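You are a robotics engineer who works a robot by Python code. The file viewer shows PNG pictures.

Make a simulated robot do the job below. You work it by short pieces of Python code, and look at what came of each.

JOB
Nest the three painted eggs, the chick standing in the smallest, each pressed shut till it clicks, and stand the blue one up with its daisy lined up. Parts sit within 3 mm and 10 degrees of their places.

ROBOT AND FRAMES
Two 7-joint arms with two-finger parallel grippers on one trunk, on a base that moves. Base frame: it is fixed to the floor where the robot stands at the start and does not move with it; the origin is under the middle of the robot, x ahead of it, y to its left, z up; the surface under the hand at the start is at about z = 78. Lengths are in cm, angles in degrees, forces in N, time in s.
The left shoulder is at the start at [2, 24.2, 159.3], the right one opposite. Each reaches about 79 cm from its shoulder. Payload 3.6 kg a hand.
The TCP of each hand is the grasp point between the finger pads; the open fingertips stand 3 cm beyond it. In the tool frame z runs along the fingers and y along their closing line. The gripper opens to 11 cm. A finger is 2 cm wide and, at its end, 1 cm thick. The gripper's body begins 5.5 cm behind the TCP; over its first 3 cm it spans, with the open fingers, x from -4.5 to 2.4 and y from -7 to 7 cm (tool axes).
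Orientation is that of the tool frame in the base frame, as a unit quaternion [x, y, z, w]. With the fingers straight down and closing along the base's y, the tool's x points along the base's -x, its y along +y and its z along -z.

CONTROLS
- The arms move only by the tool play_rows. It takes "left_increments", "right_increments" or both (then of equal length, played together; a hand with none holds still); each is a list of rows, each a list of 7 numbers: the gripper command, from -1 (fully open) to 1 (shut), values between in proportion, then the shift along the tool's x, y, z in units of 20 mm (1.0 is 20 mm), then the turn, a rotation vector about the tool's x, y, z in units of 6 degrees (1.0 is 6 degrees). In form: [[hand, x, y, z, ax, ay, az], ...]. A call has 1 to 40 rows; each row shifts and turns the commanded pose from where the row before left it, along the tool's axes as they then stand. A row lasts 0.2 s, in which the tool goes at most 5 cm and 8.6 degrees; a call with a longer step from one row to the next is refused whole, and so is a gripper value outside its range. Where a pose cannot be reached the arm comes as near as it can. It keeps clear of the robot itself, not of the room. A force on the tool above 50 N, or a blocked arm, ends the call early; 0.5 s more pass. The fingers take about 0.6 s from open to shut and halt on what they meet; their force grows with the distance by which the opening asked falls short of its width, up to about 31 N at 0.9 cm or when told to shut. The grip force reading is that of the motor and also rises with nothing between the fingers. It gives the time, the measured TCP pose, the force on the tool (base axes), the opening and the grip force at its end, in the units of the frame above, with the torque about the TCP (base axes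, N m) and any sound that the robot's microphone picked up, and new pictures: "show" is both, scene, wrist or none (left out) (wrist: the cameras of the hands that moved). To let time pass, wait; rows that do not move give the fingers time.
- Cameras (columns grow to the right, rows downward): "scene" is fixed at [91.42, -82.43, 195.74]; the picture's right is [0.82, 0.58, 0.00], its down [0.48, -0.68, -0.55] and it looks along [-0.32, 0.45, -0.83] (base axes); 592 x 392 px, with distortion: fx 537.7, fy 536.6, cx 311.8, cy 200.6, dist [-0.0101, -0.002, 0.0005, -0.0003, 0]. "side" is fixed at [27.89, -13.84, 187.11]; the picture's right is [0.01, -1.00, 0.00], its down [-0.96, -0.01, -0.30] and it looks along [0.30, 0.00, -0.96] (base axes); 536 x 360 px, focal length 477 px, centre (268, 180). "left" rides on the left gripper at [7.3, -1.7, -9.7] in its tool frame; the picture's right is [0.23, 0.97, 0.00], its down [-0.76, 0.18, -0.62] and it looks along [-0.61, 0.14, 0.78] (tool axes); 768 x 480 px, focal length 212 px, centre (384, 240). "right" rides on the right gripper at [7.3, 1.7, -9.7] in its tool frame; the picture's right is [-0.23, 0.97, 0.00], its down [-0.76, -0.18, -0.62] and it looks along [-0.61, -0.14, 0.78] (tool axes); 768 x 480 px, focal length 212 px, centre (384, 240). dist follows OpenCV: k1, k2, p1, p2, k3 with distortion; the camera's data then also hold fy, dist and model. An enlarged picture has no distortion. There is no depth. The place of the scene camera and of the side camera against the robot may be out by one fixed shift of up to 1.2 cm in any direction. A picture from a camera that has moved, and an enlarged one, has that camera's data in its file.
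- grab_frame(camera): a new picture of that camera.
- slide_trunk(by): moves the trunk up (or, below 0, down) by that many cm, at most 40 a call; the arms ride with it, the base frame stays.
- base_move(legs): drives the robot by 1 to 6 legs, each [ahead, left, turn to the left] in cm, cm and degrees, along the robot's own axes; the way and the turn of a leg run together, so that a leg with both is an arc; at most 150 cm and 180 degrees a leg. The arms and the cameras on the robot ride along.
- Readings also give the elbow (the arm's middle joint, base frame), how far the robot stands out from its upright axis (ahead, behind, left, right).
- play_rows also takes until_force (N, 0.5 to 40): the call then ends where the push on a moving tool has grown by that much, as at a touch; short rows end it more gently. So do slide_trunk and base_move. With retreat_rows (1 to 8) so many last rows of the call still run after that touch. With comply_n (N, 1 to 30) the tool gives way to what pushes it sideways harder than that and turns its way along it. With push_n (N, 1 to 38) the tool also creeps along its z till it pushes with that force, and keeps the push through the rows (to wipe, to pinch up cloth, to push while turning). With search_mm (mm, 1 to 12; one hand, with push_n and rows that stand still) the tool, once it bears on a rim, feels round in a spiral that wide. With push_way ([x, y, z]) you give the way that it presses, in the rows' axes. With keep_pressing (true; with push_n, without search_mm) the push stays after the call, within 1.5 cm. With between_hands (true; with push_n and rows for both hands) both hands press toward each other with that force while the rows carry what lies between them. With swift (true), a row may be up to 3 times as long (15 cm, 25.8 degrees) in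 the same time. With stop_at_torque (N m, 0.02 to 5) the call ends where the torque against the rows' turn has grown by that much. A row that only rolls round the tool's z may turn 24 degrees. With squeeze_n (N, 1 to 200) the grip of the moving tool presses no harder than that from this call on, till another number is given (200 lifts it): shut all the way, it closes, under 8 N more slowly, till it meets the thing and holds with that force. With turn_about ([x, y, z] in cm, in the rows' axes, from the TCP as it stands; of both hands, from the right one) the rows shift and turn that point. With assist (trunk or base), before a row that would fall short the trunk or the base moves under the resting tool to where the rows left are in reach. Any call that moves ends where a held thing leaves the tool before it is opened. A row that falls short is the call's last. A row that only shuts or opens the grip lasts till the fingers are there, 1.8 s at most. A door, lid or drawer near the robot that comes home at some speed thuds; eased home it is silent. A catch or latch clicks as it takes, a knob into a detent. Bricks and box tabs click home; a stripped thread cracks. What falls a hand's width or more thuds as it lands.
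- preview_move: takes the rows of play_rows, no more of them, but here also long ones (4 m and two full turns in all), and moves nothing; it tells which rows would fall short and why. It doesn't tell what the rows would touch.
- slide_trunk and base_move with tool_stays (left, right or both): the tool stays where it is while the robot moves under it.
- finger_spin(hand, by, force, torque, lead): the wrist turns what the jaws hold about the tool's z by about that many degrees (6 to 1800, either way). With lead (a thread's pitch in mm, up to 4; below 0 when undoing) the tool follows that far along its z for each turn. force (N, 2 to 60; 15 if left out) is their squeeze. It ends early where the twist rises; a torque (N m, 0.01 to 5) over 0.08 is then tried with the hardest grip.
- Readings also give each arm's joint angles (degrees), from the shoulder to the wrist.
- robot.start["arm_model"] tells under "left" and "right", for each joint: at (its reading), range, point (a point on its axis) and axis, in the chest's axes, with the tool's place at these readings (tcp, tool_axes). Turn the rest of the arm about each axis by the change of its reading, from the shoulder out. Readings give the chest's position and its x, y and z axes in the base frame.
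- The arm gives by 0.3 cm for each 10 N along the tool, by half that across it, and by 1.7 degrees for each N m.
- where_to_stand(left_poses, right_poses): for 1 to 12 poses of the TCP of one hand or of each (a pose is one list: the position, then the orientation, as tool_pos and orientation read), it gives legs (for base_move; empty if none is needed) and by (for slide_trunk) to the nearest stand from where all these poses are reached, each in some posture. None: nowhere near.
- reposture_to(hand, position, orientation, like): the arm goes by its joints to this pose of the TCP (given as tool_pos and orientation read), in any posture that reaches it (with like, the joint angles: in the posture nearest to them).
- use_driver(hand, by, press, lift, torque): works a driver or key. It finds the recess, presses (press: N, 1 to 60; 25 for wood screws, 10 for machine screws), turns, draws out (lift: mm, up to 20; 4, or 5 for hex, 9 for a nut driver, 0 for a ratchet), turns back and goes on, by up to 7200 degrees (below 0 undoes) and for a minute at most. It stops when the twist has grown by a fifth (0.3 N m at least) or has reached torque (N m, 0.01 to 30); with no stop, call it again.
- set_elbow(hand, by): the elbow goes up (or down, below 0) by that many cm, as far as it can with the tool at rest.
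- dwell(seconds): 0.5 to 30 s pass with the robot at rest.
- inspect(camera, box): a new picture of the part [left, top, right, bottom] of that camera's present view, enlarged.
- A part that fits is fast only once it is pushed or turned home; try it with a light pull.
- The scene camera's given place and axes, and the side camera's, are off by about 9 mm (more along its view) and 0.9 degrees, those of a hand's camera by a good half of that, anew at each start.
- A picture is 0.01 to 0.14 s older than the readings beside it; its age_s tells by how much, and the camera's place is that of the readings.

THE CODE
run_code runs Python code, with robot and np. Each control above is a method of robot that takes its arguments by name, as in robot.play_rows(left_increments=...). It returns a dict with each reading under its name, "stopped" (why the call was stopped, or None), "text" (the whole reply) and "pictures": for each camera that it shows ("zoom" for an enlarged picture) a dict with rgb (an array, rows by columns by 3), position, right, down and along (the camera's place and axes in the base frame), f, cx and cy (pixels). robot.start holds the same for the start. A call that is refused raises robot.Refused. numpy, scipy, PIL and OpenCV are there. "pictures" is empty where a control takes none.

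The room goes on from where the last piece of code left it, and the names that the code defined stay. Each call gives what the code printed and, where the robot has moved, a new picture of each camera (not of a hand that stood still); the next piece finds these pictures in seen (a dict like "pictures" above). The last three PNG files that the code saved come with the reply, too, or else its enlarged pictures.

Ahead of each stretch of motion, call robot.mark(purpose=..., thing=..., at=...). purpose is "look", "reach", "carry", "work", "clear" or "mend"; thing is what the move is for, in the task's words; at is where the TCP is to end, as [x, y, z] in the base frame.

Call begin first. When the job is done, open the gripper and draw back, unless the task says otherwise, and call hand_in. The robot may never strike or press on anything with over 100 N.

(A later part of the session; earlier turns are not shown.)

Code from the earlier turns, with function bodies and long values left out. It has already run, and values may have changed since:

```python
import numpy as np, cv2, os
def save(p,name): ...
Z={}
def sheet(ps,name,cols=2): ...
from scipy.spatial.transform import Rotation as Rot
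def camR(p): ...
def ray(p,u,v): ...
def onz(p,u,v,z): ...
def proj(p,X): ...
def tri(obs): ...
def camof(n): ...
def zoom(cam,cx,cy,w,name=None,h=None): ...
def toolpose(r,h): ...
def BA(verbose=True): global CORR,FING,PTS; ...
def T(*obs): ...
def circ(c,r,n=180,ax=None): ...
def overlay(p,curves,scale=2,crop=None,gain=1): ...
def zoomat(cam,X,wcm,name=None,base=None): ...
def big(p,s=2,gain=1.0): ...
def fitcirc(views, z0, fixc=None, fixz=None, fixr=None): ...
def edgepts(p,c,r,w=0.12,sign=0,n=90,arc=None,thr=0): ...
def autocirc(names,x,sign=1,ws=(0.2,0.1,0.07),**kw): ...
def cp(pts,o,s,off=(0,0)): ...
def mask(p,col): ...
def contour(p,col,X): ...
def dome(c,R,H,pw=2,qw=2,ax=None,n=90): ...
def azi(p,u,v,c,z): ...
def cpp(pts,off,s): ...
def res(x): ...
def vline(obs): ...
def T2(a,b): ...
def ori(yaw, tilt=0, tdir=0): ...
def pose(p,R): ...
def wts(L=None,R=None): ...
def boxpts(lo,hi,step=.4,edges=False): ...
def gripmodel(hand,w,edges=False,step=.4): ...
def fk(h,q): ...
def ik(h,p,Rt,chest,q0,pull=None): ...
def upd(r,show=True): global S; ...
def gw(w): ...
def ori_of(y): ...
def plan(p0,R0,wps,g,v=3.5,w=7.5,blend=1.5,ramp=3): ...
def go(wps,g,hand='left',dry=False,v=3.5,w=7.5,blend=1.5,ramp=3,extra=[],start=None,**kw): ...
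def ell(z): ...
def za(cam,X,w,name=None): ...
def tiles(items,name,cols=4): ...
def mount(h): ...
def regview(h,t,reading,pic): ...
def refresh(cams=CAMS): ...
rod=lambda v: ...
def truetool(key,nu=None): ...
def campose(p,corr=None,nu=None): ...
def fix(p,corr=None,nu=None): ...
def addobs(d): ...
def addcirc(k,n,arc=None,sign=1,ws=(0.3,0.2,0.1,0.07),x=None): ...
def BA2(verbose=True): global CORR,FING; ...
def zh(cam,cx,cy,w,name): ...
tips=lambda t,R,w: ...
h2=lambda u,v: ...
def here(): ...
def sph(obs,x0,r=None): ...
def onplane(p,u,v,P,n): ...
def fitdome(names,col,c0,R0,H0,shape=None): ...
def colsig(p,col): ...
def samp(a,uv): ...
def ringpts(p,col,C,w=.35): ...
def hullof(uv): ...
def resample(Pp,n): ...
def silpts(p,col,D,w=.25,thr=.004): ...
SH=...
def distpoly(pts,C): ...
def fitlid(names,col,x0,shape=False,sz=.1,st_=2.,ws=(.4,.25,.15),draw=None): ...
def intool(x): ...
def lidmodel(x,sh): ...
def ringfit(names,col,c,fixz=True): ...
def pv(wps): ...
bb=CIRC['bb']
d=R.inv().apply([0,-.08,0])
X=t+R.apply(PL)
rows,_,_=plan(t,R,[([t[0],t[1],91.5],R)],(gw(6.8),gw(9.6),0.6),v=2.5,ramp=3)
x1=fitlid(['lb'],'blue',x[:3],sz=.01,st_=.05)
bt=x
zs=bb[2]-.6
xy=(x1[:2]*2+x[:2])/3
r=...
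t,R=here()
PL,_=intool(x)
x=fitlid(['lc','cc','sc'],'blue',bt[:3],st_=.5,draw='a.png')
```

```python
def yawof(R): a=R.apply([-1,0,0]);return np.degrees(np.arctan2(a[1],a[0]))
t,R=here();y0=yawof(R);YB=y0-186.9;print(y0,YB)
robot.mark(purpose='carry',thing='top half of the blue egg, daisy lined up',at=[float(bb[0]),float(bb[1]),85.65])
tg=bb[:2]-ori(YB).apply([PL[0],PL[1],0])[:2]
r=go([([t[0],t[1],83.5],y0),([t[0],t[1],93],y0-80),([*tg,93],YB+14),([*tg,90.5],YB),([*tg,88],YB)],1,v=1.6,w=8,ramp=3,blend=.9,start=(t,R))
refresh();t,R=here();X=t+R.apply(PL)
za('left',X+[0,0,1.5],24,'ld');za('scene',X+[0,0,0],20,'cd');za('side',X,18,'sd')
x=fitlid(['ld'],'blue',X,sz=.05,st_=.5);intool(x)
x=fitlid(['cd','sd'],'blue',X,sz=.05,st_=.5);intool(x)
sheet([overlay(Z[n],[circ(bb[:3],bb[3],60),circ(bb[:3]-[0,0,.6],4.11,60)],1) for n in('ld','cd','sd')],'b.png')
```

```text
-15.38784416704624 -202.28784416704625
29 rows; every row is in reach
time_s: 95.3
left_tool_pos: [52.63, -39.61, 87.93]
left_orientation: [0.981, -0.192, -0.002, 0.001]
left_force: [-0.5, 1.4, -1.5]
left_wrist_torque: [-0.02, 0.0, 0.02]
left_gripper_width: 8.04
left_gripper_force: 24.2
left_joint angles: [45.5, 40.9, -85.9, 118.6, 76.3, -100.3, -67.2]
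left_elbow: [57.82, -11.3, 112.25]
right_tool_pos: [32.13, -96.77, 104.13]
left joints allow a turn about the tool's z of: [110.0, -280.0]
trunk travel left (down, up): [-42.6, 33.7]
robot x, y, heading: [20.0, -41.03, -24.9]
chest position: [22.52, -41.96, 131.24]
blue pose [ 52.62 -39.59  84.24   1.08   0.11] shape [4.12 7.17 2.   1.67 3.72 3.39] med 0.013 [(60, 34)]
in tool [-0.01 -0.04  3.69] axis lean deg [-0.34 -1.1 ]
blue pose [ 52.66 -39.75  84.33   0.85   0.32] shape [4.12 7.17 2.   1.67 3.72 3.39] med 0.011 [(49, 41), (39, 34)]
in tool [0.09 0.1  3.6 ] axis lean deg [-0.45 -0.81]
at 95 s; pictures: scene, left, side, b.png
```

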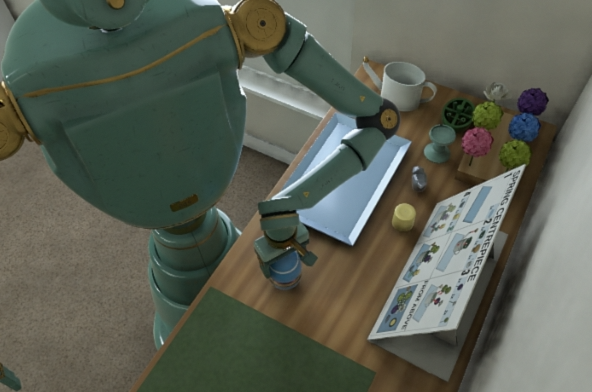

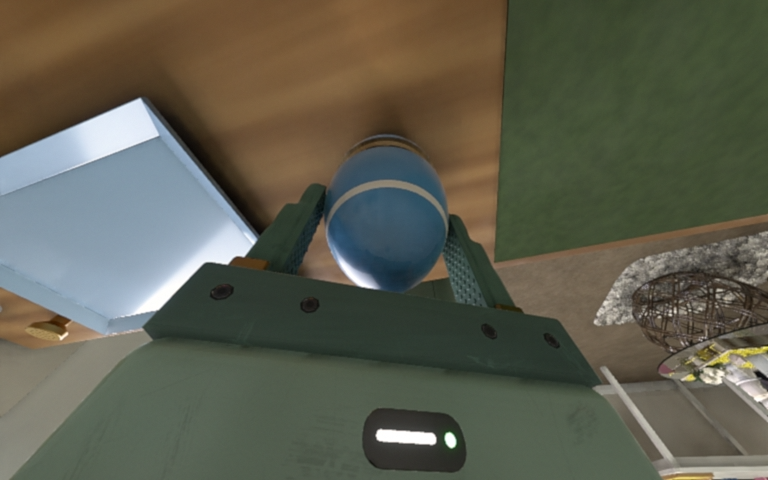

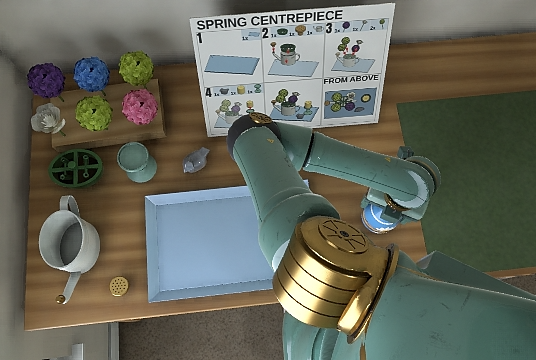

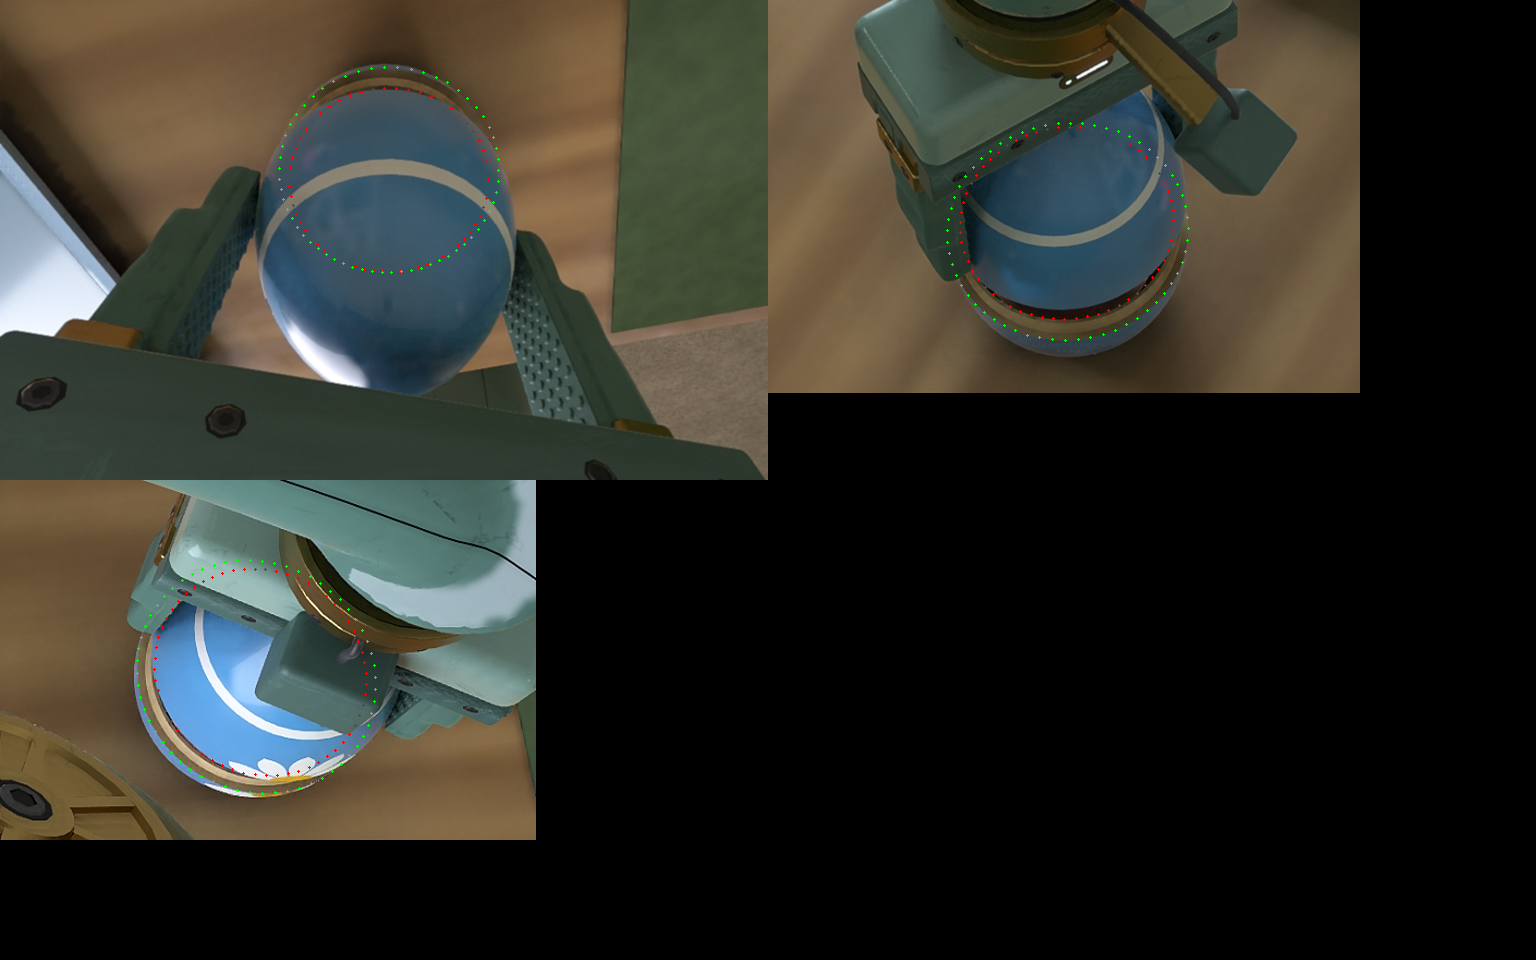

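```python
print('top daisy',azi(Z['sd'],273,779-480,x,x[2]),azi(Z['sd'],318,777-480,x,x[2]))
t,R=here();PL=np.array([.02,-.03,3.66]);Xe=t+R.apply(PL)
dR=Rot.from_rotvec(np.radians([-.95,-.2,0]));Rg=dR*R
Xn=Xe+np.array([bb[0]-52.655,bb[1]+39.73,82.9-84.3]);tg=Xn-Rg.apply(PL)
r=go([(tg,Rg)],1,v=.8,ramp=2,start=(t,R))
refresh();t,R=here();X=t+R.apply(PL)
za('left',X+[0,0,1.5],24,'le');za('scene',X+[0,0,0],17,'ce');za('side',X,16,'se')
x=fitlid(['le'],'blue',X,sz=.05,st_=.5);intool(x)
x=fitlid(['ce','se'],'blue',X,sz=.05,st_=.5);intool(x)
sheet([overlay(Z[n],[circ([*bb[:2],x[2]],4.11,40),circ(bb[:3]-[0,0,.6],4.11,40)],1) for n in('le','ce','se')]+[za('side',[bb[0]-4,bb[1]-.3,82.5],9,'se_d')],'b.png')
```

```text
top daisy (np.float64(177.3), np.float64(4.08)) (np.float64(-161.7), np.float64(4.19))
4 rows; every row is in reach
time_s: 96.4
left_tool_pos: [52.66, -39.61, 86.55]
left_orientation: [0.982, -0.191, 0.004, 0.006]
left_force: [-0.4, -0.5, -0.3]
left_wrist_torque: [-0.02, 0.01, 0.03]
left_gripper_width: 8.04
left_gripper_force: 24.0
left_joint angles: [43.8, 40.8, -86.1, 117.1, 72.8, -97.6, -69.0]
left_elbow: [57.31, -11.74, 111.58]
right_tool_pos: [32.13, -96.76, 104.13]
left joints allow a turn about the tool's z of: [110.0, -280.0]
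trunk travel left (down, up): [-42.6, 33.7]
robot x, y, heading: [20.0, -41.03, -24.9]
chest position: [22.52, -41.95, 131.24]
blue pose [ 52.7  -39.62  82.89   0.32  -0.53] shape [4.12 7.17 2.   1.67 3.72 3.39] med 0.012 [(64, 32)]
in tool [ 0.   -0.04  3.7 ] axis lean deg [-0.18 -1.1 ]
blue pose [ 52.65 -39.67  83.     0.5    0.07] shape [4.12 7.17 2.   1.67 3.72 3.39] med 0.008 [(49, 43), (38, 31)]
in tool [-0.03  0.03  3.58] axis lean deg [-0.8  -1.04]
at 96 s; pictures: scene, left, side, b.png
```

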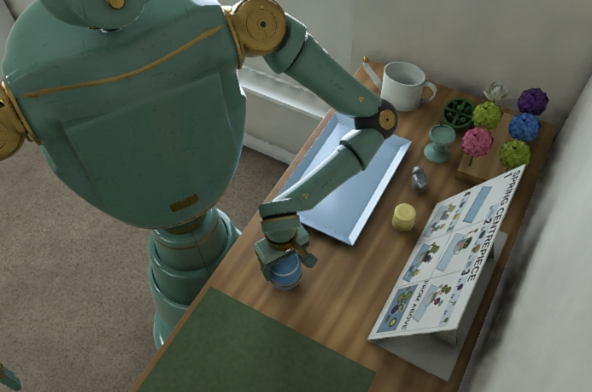

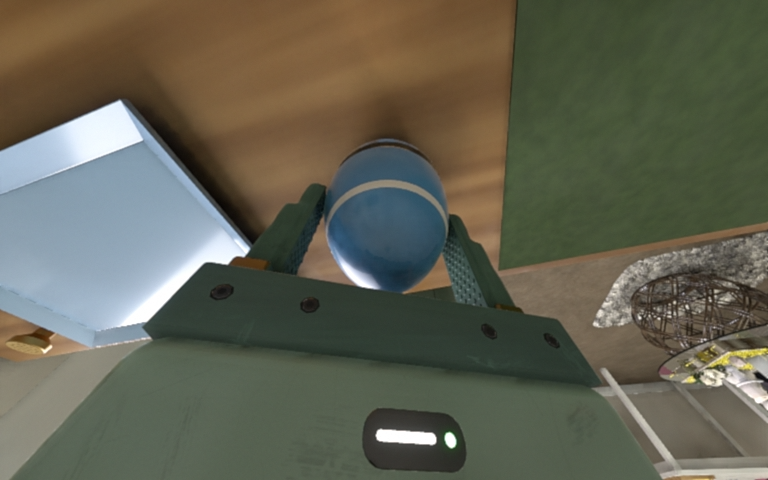

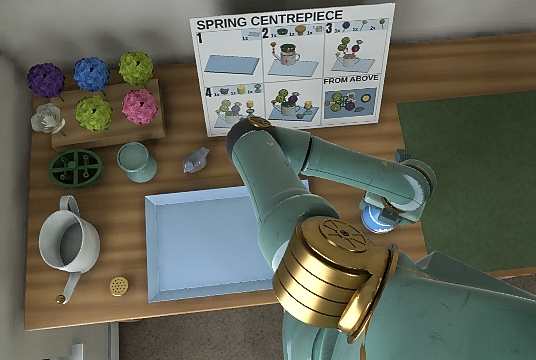

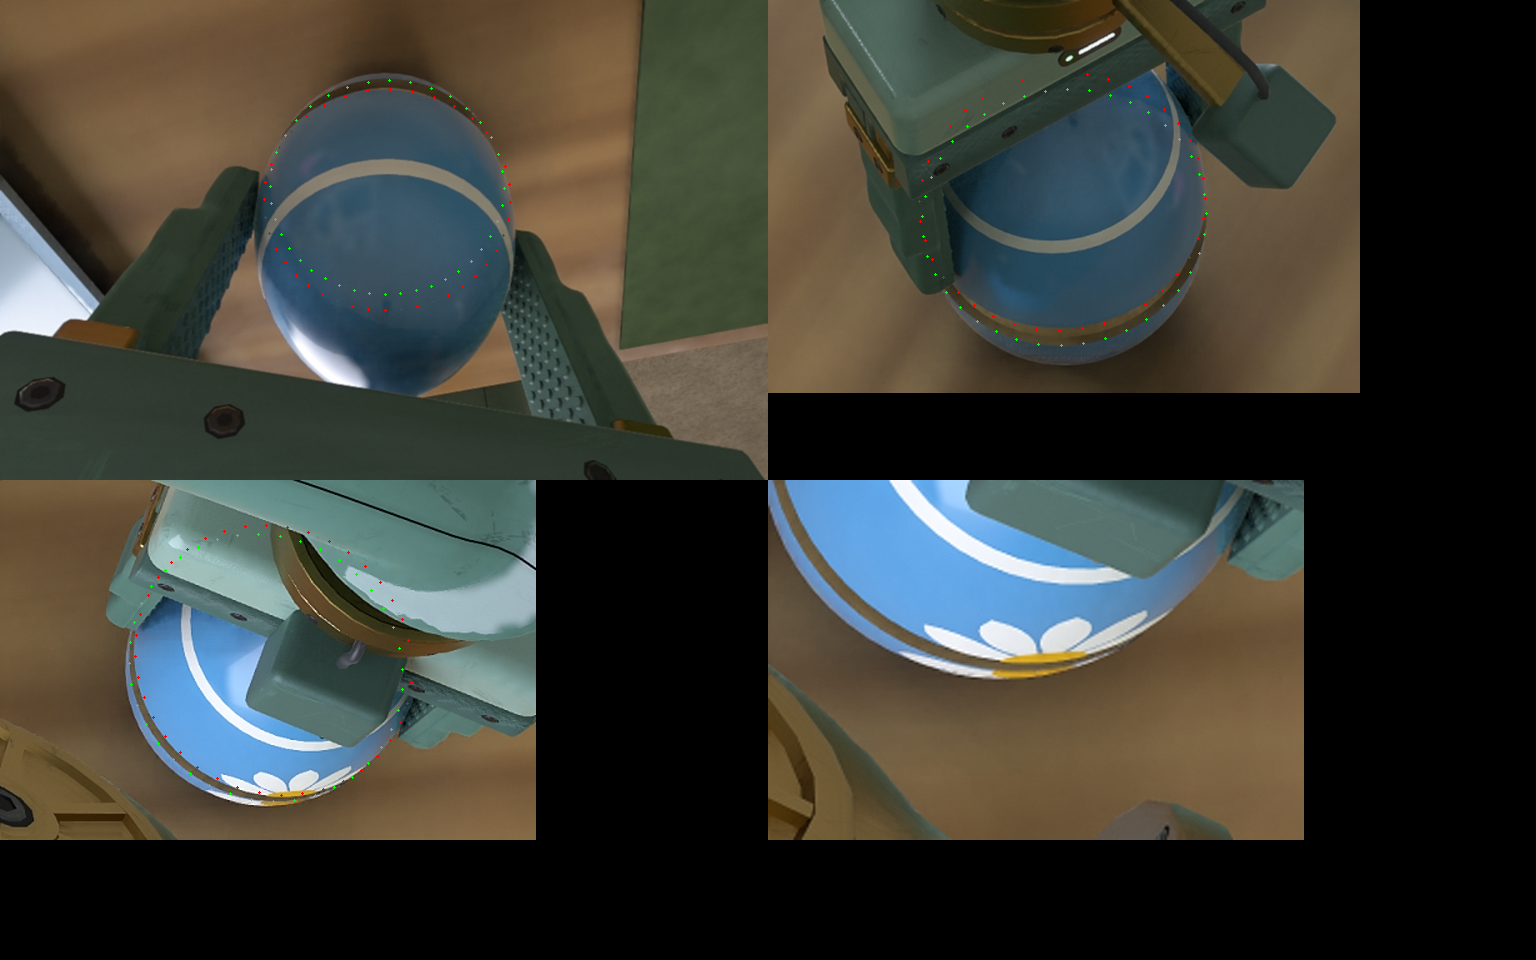

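```python
p=Z['se_d'];im=np.asarray(p['rgb']).astype(float)
print('top',azi(p,999-768,660-480,x,x[2]-.06),azi(p,1087-768,655-480,x,x[2]-.06))
print('bot',azi(p,993-768,672-480,bb,zs),azi(p,1079-768,665-480,bb,zs))
def azs(p,u,v,x):
    o,d=ray(fix(p),u,v);sh=SH['blue']
    for z in np.arange(x[2]+5,x[2],-.01):
        X=o+d*(z-o[2])/d[2];h=z-x[2];dd=X[:2]-x[:2]
        if np.linalg.norm(dd)<sh[0]*(1-(h/sh[1])**2)**(1/sh[3]): return round(np.degrees(np.arctan2(dd[1],dd[0]))%360,1),round(h,2)
print('petal tips',[azs(p,u-768,v-480,x) for u,v in [(924,625),(985,620),(1087,617),(1146,611),(1039,650)]])
sheet([overlay(p,[],4,(110,110,420,220))],'a.png',1)
```

```text
top (np.float64(174.9), np.float64(4.1)) (np.float64(-163.7), np.float64(4.13))
bot (np.float64(175.5), np.float64(4.16)) (np.float64(-163.7), np.float64(4.16))
petal tips [(np.float64(153.7), np.float64(0.75)), (np.float64(164.6), np.float64(1.91)), (np.float64(188.5), np.float64(2.35)), (np.float64(205.7), np.float64(1.81)), (np.float64(181.5), np.float64(0.85))]
at 96 s; pictures: a.png
```

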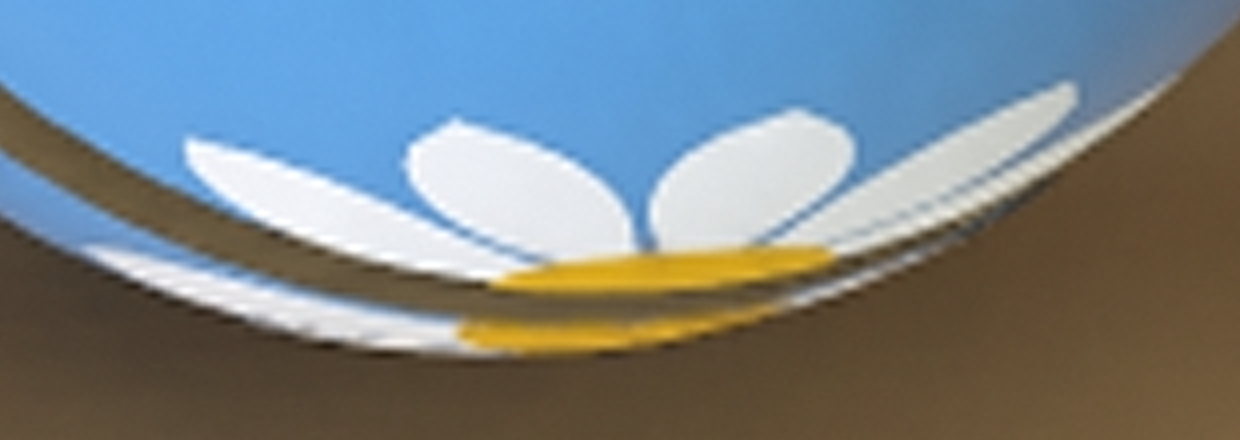

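```python
t,R=here();dn=R.inv().apply([0,0,-1]);d=R.inv().apply([.03,-.07,0])
robot.mark(purpose='work',thing='blue egg, pressed shut',at=[float(bb[0]),float(bb[1]),85.65])
row=lambda v:[1]+[float(a)/2 for a in v]+[0,0,0]
rows=[row(d+dn*.12)]+[row(dn*.15)]*3+[row(dn*.1)]*9
r=upd(robot.play_rows(left_increments=rows,until_force=22))
refresh();t,R=here();X=t+R.apply(PL);print(X)
za('left',X+[0,0,1.5],24,'lf');za('scene',X+[0,0,0],17,'cf');za('side',X,16,'sf')
sheet([Z[n] for n in('lf','cf','sf')]+[za('side',[bb[0]-4,bb[1]-.3,82.5],9,'sf_d')],'b.png')
```

```text
time_s: 99.2
left_tool_pos: [52.68, -39.81, 85.51]
left_orientation: [0.981, -0.192, 0.003, 0.007]
left_force: [-0.9, 3.0, 12.1]
left_wrist_torque: [0.04, 0.07, -0.02]
left_gripper_width: 8.04
left_gripper_force: 24.1
left_joint angles: [42.9, 40.1, -86.2, 115.0, 71.3, -95.8, -70.6]
left_elbow: [56.86, -11.92, 111.45]
right_tool_pos: [32.35, -96.72, 104.06]
left joints allow a turn about the tool's z of: [110.0, -280.0]
trunk travel left (down, up): [-42.6, 33.7]
robot x, y, heading: [20.0, -41.03, -24.9]
chest position: [22.14, -41.97, 131.1]
heard: snap
[ 52.75 -39.86  81.89]
at 99 s; pictures: scene, left, side, b.png
```

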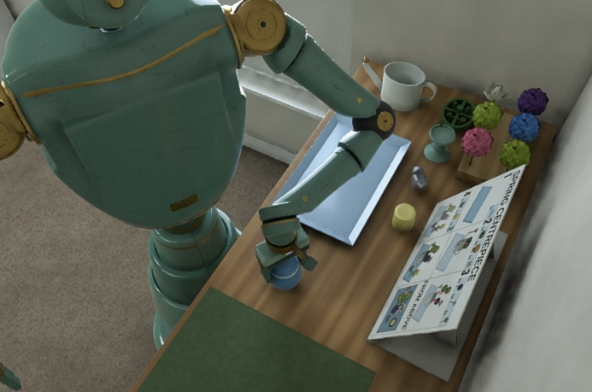

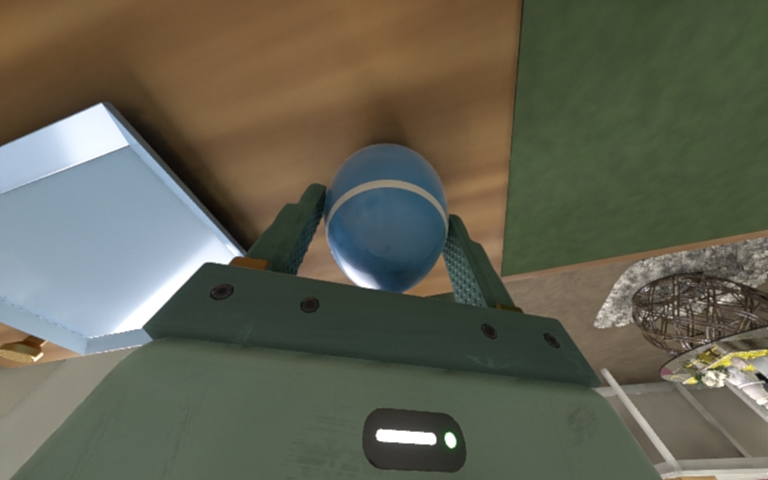

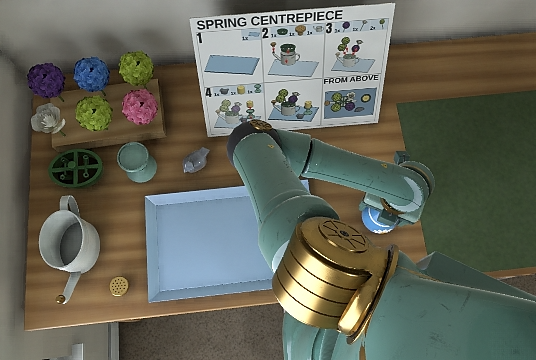

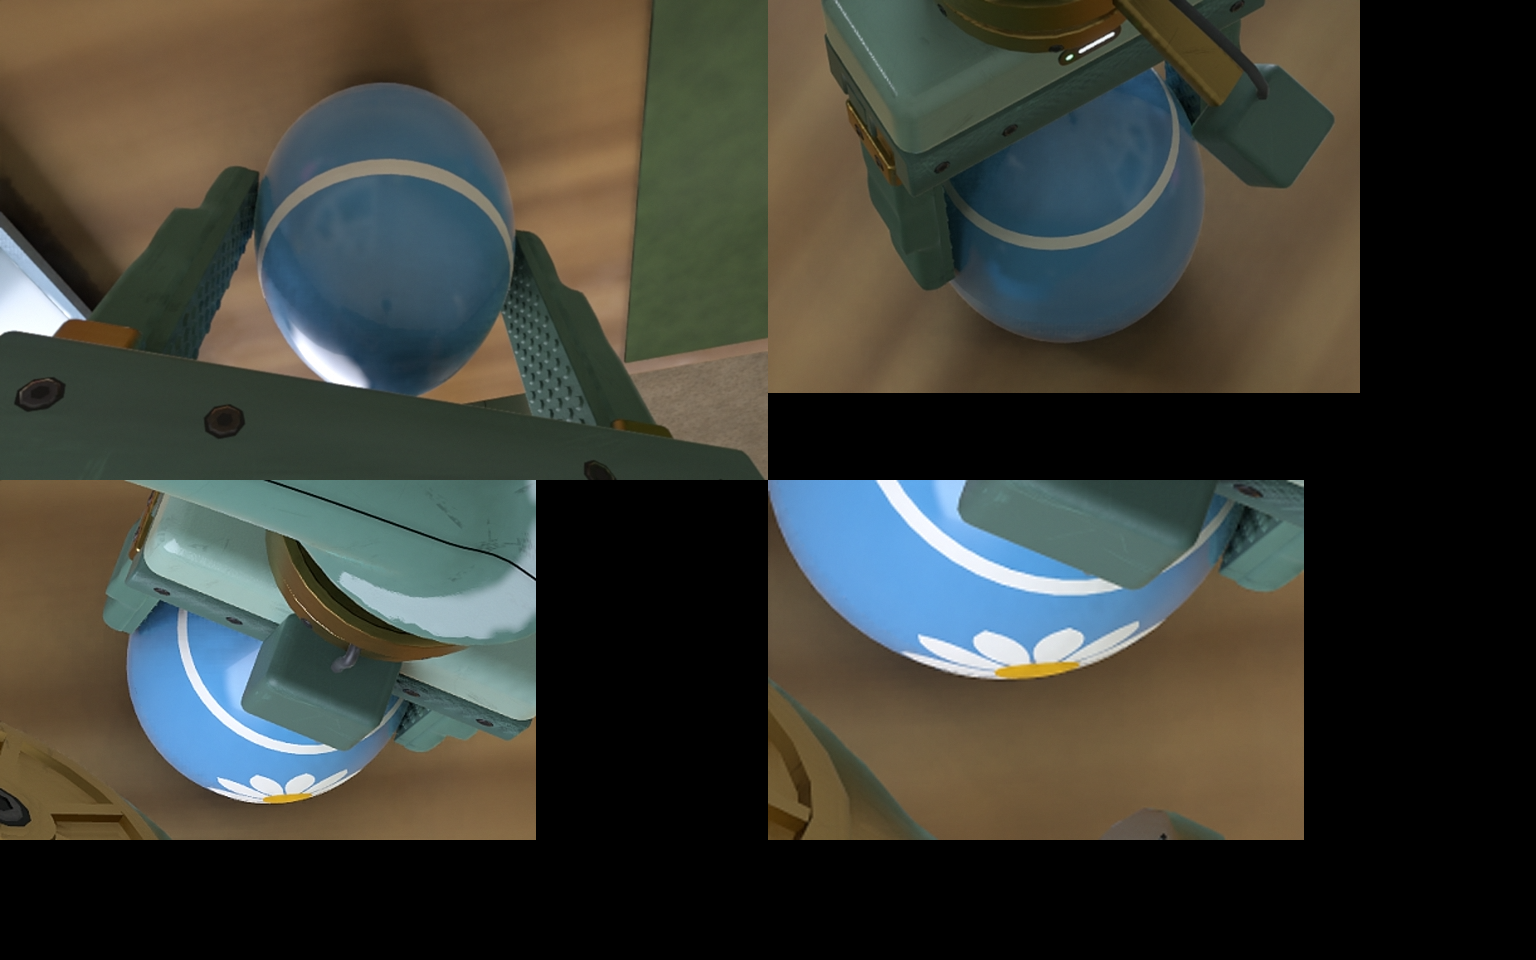

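```python
t,R=here();dn=R.inv().apply([0,0,-1])
robot.mark(purpose='work',thing='blue egg, light pull to check the fit',at=[float(t[0]),float(t[1]),86.3])
r=upd(robot.play_rows(left_increments=[row(-dn*a) for a in (.2,.2,.2,.25,.25,.15)]))
refresh();t,R=here();X=t+R.apply(PL);print(X)
za('left',X+[0,0,1.5],24,'lg');za('scene',X+[0,0,0],17,'cg');za('side',X,16,'sg')
sheet([Z[n] for n in('lg','cg','sg')]+[za('side',[bb[0]-4,bb[1]-.3,82.5],9,'sg_d')],'b.png')
```

```text
time_s: 100.9
left_tool_pos: [52.65, -39.63, 86.33]
left_orientation: [0.981, -0.192, 0.004, 0.006]
left_force: [-0.4, -0.3, -0.6]
left_wrist_torque: [0.0, -0.02, -0.05]
left_gripper_width: 8.04
left_gripper_force: 23.9
left_joint angles: [43.6, 40.5, -86.2, 116.5, 72.4, -97.1, -69.3]
left_elbow: [57.2, -11.28, 111.85]
right_tool_pos: [32.49, -96.73, 104.12]
left joints allow a turn about the tool's z of: [110.0, -280.0]
trunk travel left (down, up): [-42.6, 33.7]
robot x, y, heading: [20.0, -41.03, -24.9]
chest position: [22.43, -41.92, 131.07]
[ 52.75 -39.67  82.7 ]
at 101 s; pictures: scene, left, side, b.png
```

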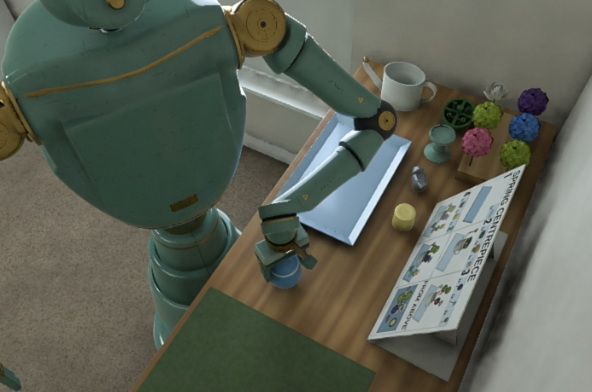

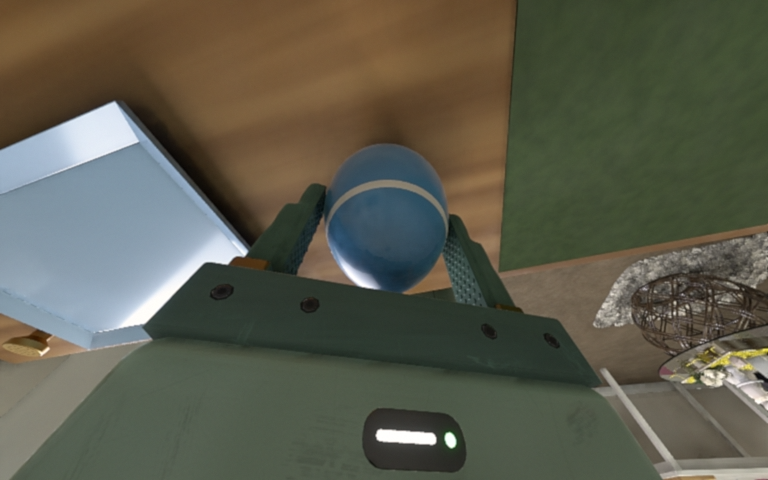

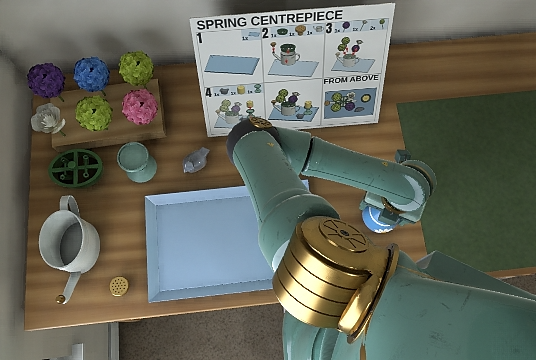

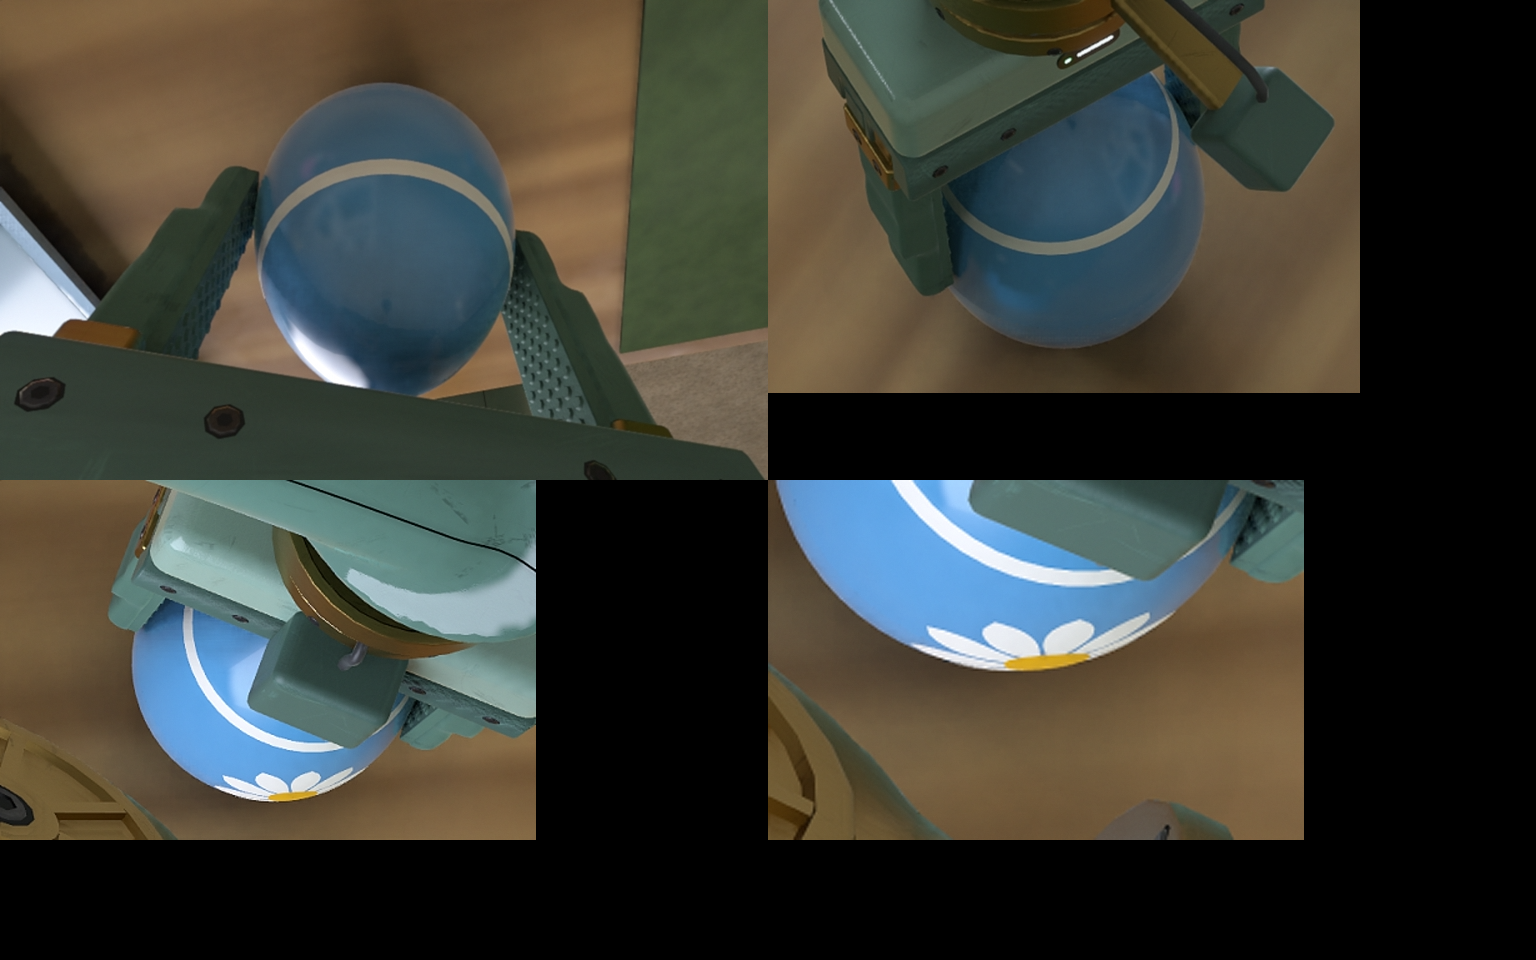

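```python
t,R=here();dn=R.inv().apply([0,0,-1])
robot.mark(purpose='carry',thing='blue egg, stood up on the table',at=[float(t[0]),float(t[1]),85.65])
r=upd(robot.play_rows(left_increments=[row(dn*a) for a in (.15,.2,.15,.1,.07,.07,.07,.07,.07)],until_force=2.5))
t,R=here()
if t[2]<85.8:
    robot.mark(purpose='clear',thing='blue egg',at=[58.0,-28.0,102.0])
    rows,_,_=plan(t,R,[([t[0],t[1],97],R),([58,-28,102],YB+25)],gw(9.8),v=3,ramp=3,blend=1)
    rows=[[gw(9.8),0,0,0,0,0,0]]+rows
    txt=robot.preview_move(left_increments=rows)['text'];print(txt)
    if 'every row' in txt:
        r=upd(robot.play_rows(left_increments=rows))
        refresh();FULL=True;X=np.r_[bb[:2],82.05]
        za('scene',X+[0,0,1.5],20,'ch');za('side',X+[0,0,1.5],17,'sh');za('left',X+[0,0,1.5],28,'lh')
        x=fitlid(['ch','sh','lh'],'blue',X,sz=.3,st_=3)
        sheet([Z['ch'],Z['sh'],Z['lh']],'a.png')
```

```text
time_s: 103.2
left_tool_pos: [52.69, -39.77, 85.55]
left_orientation: [0.982, -0.191, 0.003, 0.006]
left_force: [0.4, -0.8, -1.7]
left_wrist_torque: [0.02, 0.03, 0.0]
left_gripper_width: 8.04
left_gripper_force: 24.4
left_joint angles: [43.1, 40.1, -86.3, 115.2, 71.4, -96.1, -70.2]
left_elbow: [57.14, -11.57, 111.43]
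right_tool_pos: [32.48, -96.72, 104.12]
left joints allow a turn about the tool's z of: [110.0, -280.0]
trunk travel left (down, up): [-42.5, 33.8]
robot x, y, heading: [20.0, -41.03, -24.9]
chest position: [22.42, -41.91, 131.07]
stopped in row 9 (left hand): the force on the tool changed by as much as was asked; the commanded pose now lies on the row's line, as far along as the tool got
every row is in reach
time_s: 106.4
left_tool_pos: [58.02, -27.72, 101.99]
left_orientation: [1.0, 0.023, 0.0, 0.005]
left_force: [0.2, 0.4, -0.6]
left_wrist_torque: [-0.02, 0.02, -0.01]
left_gripper_width: 9.83
left_gripper_force: 0.0
left_joint angles: [58.8, 72.6, -76.7, 138.8, 100.0, -101.5, -54.9]
left_elbow: [56.11, 0.91, 124.61]
right_tool_pos: [32.48, -96.72, 104.12]
left joints allow a turn about the tool's z of: [120.0, -220.0]
trunk travel left (down, up): [-42.5, 33.8]
robot x, y, heading: [19.99, -41.03, -24.9]
chest position: [22.43, -41.9, 131.07]
blue pose [ 52.69 -39.79  81.96   0.11   0.36] shape [4.12 7.17 2.   1.67 3.72 3.39] med 0.015 [(90, 53), (90, 54), (73, 48)]
at 106 s; pictures: scene, left, side, a.png
```

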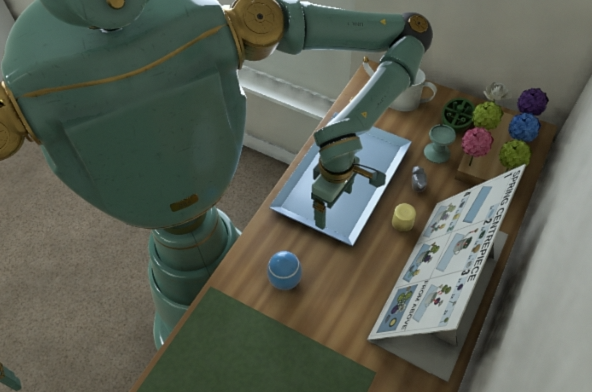

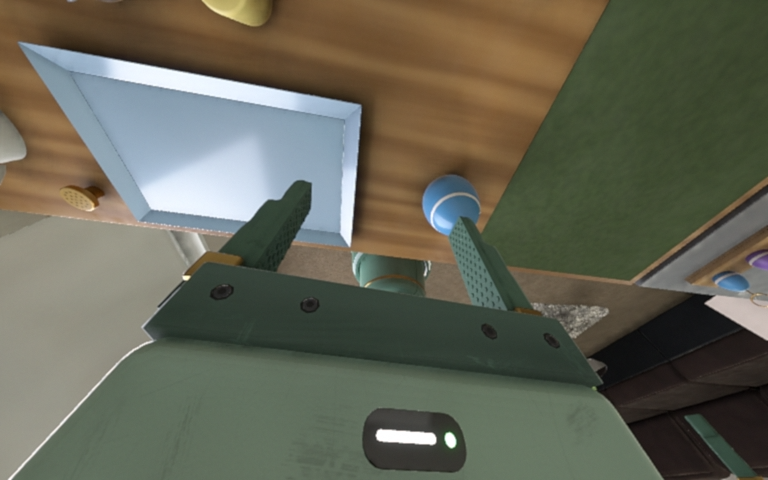

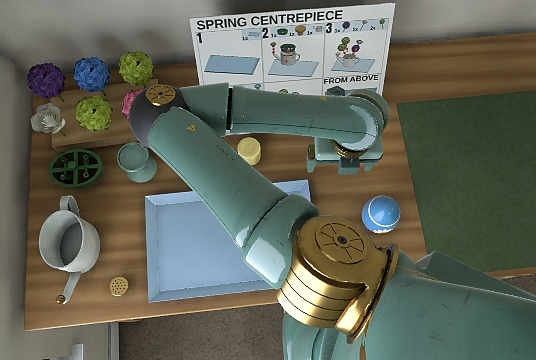

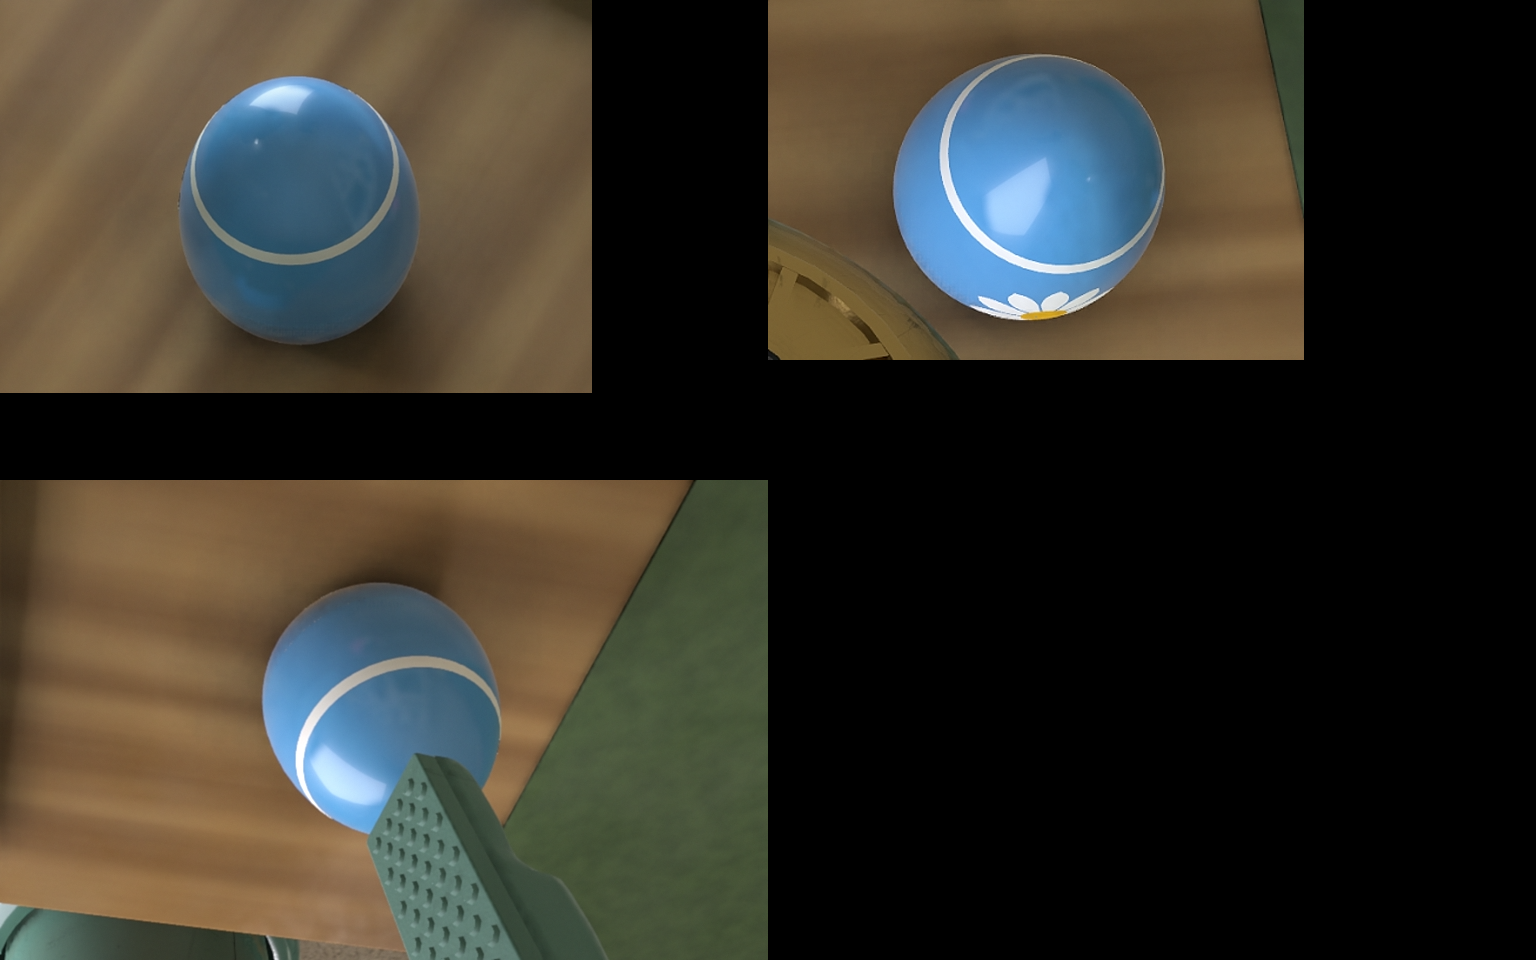

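Request:
hand_in()

```text
Handed in.
```

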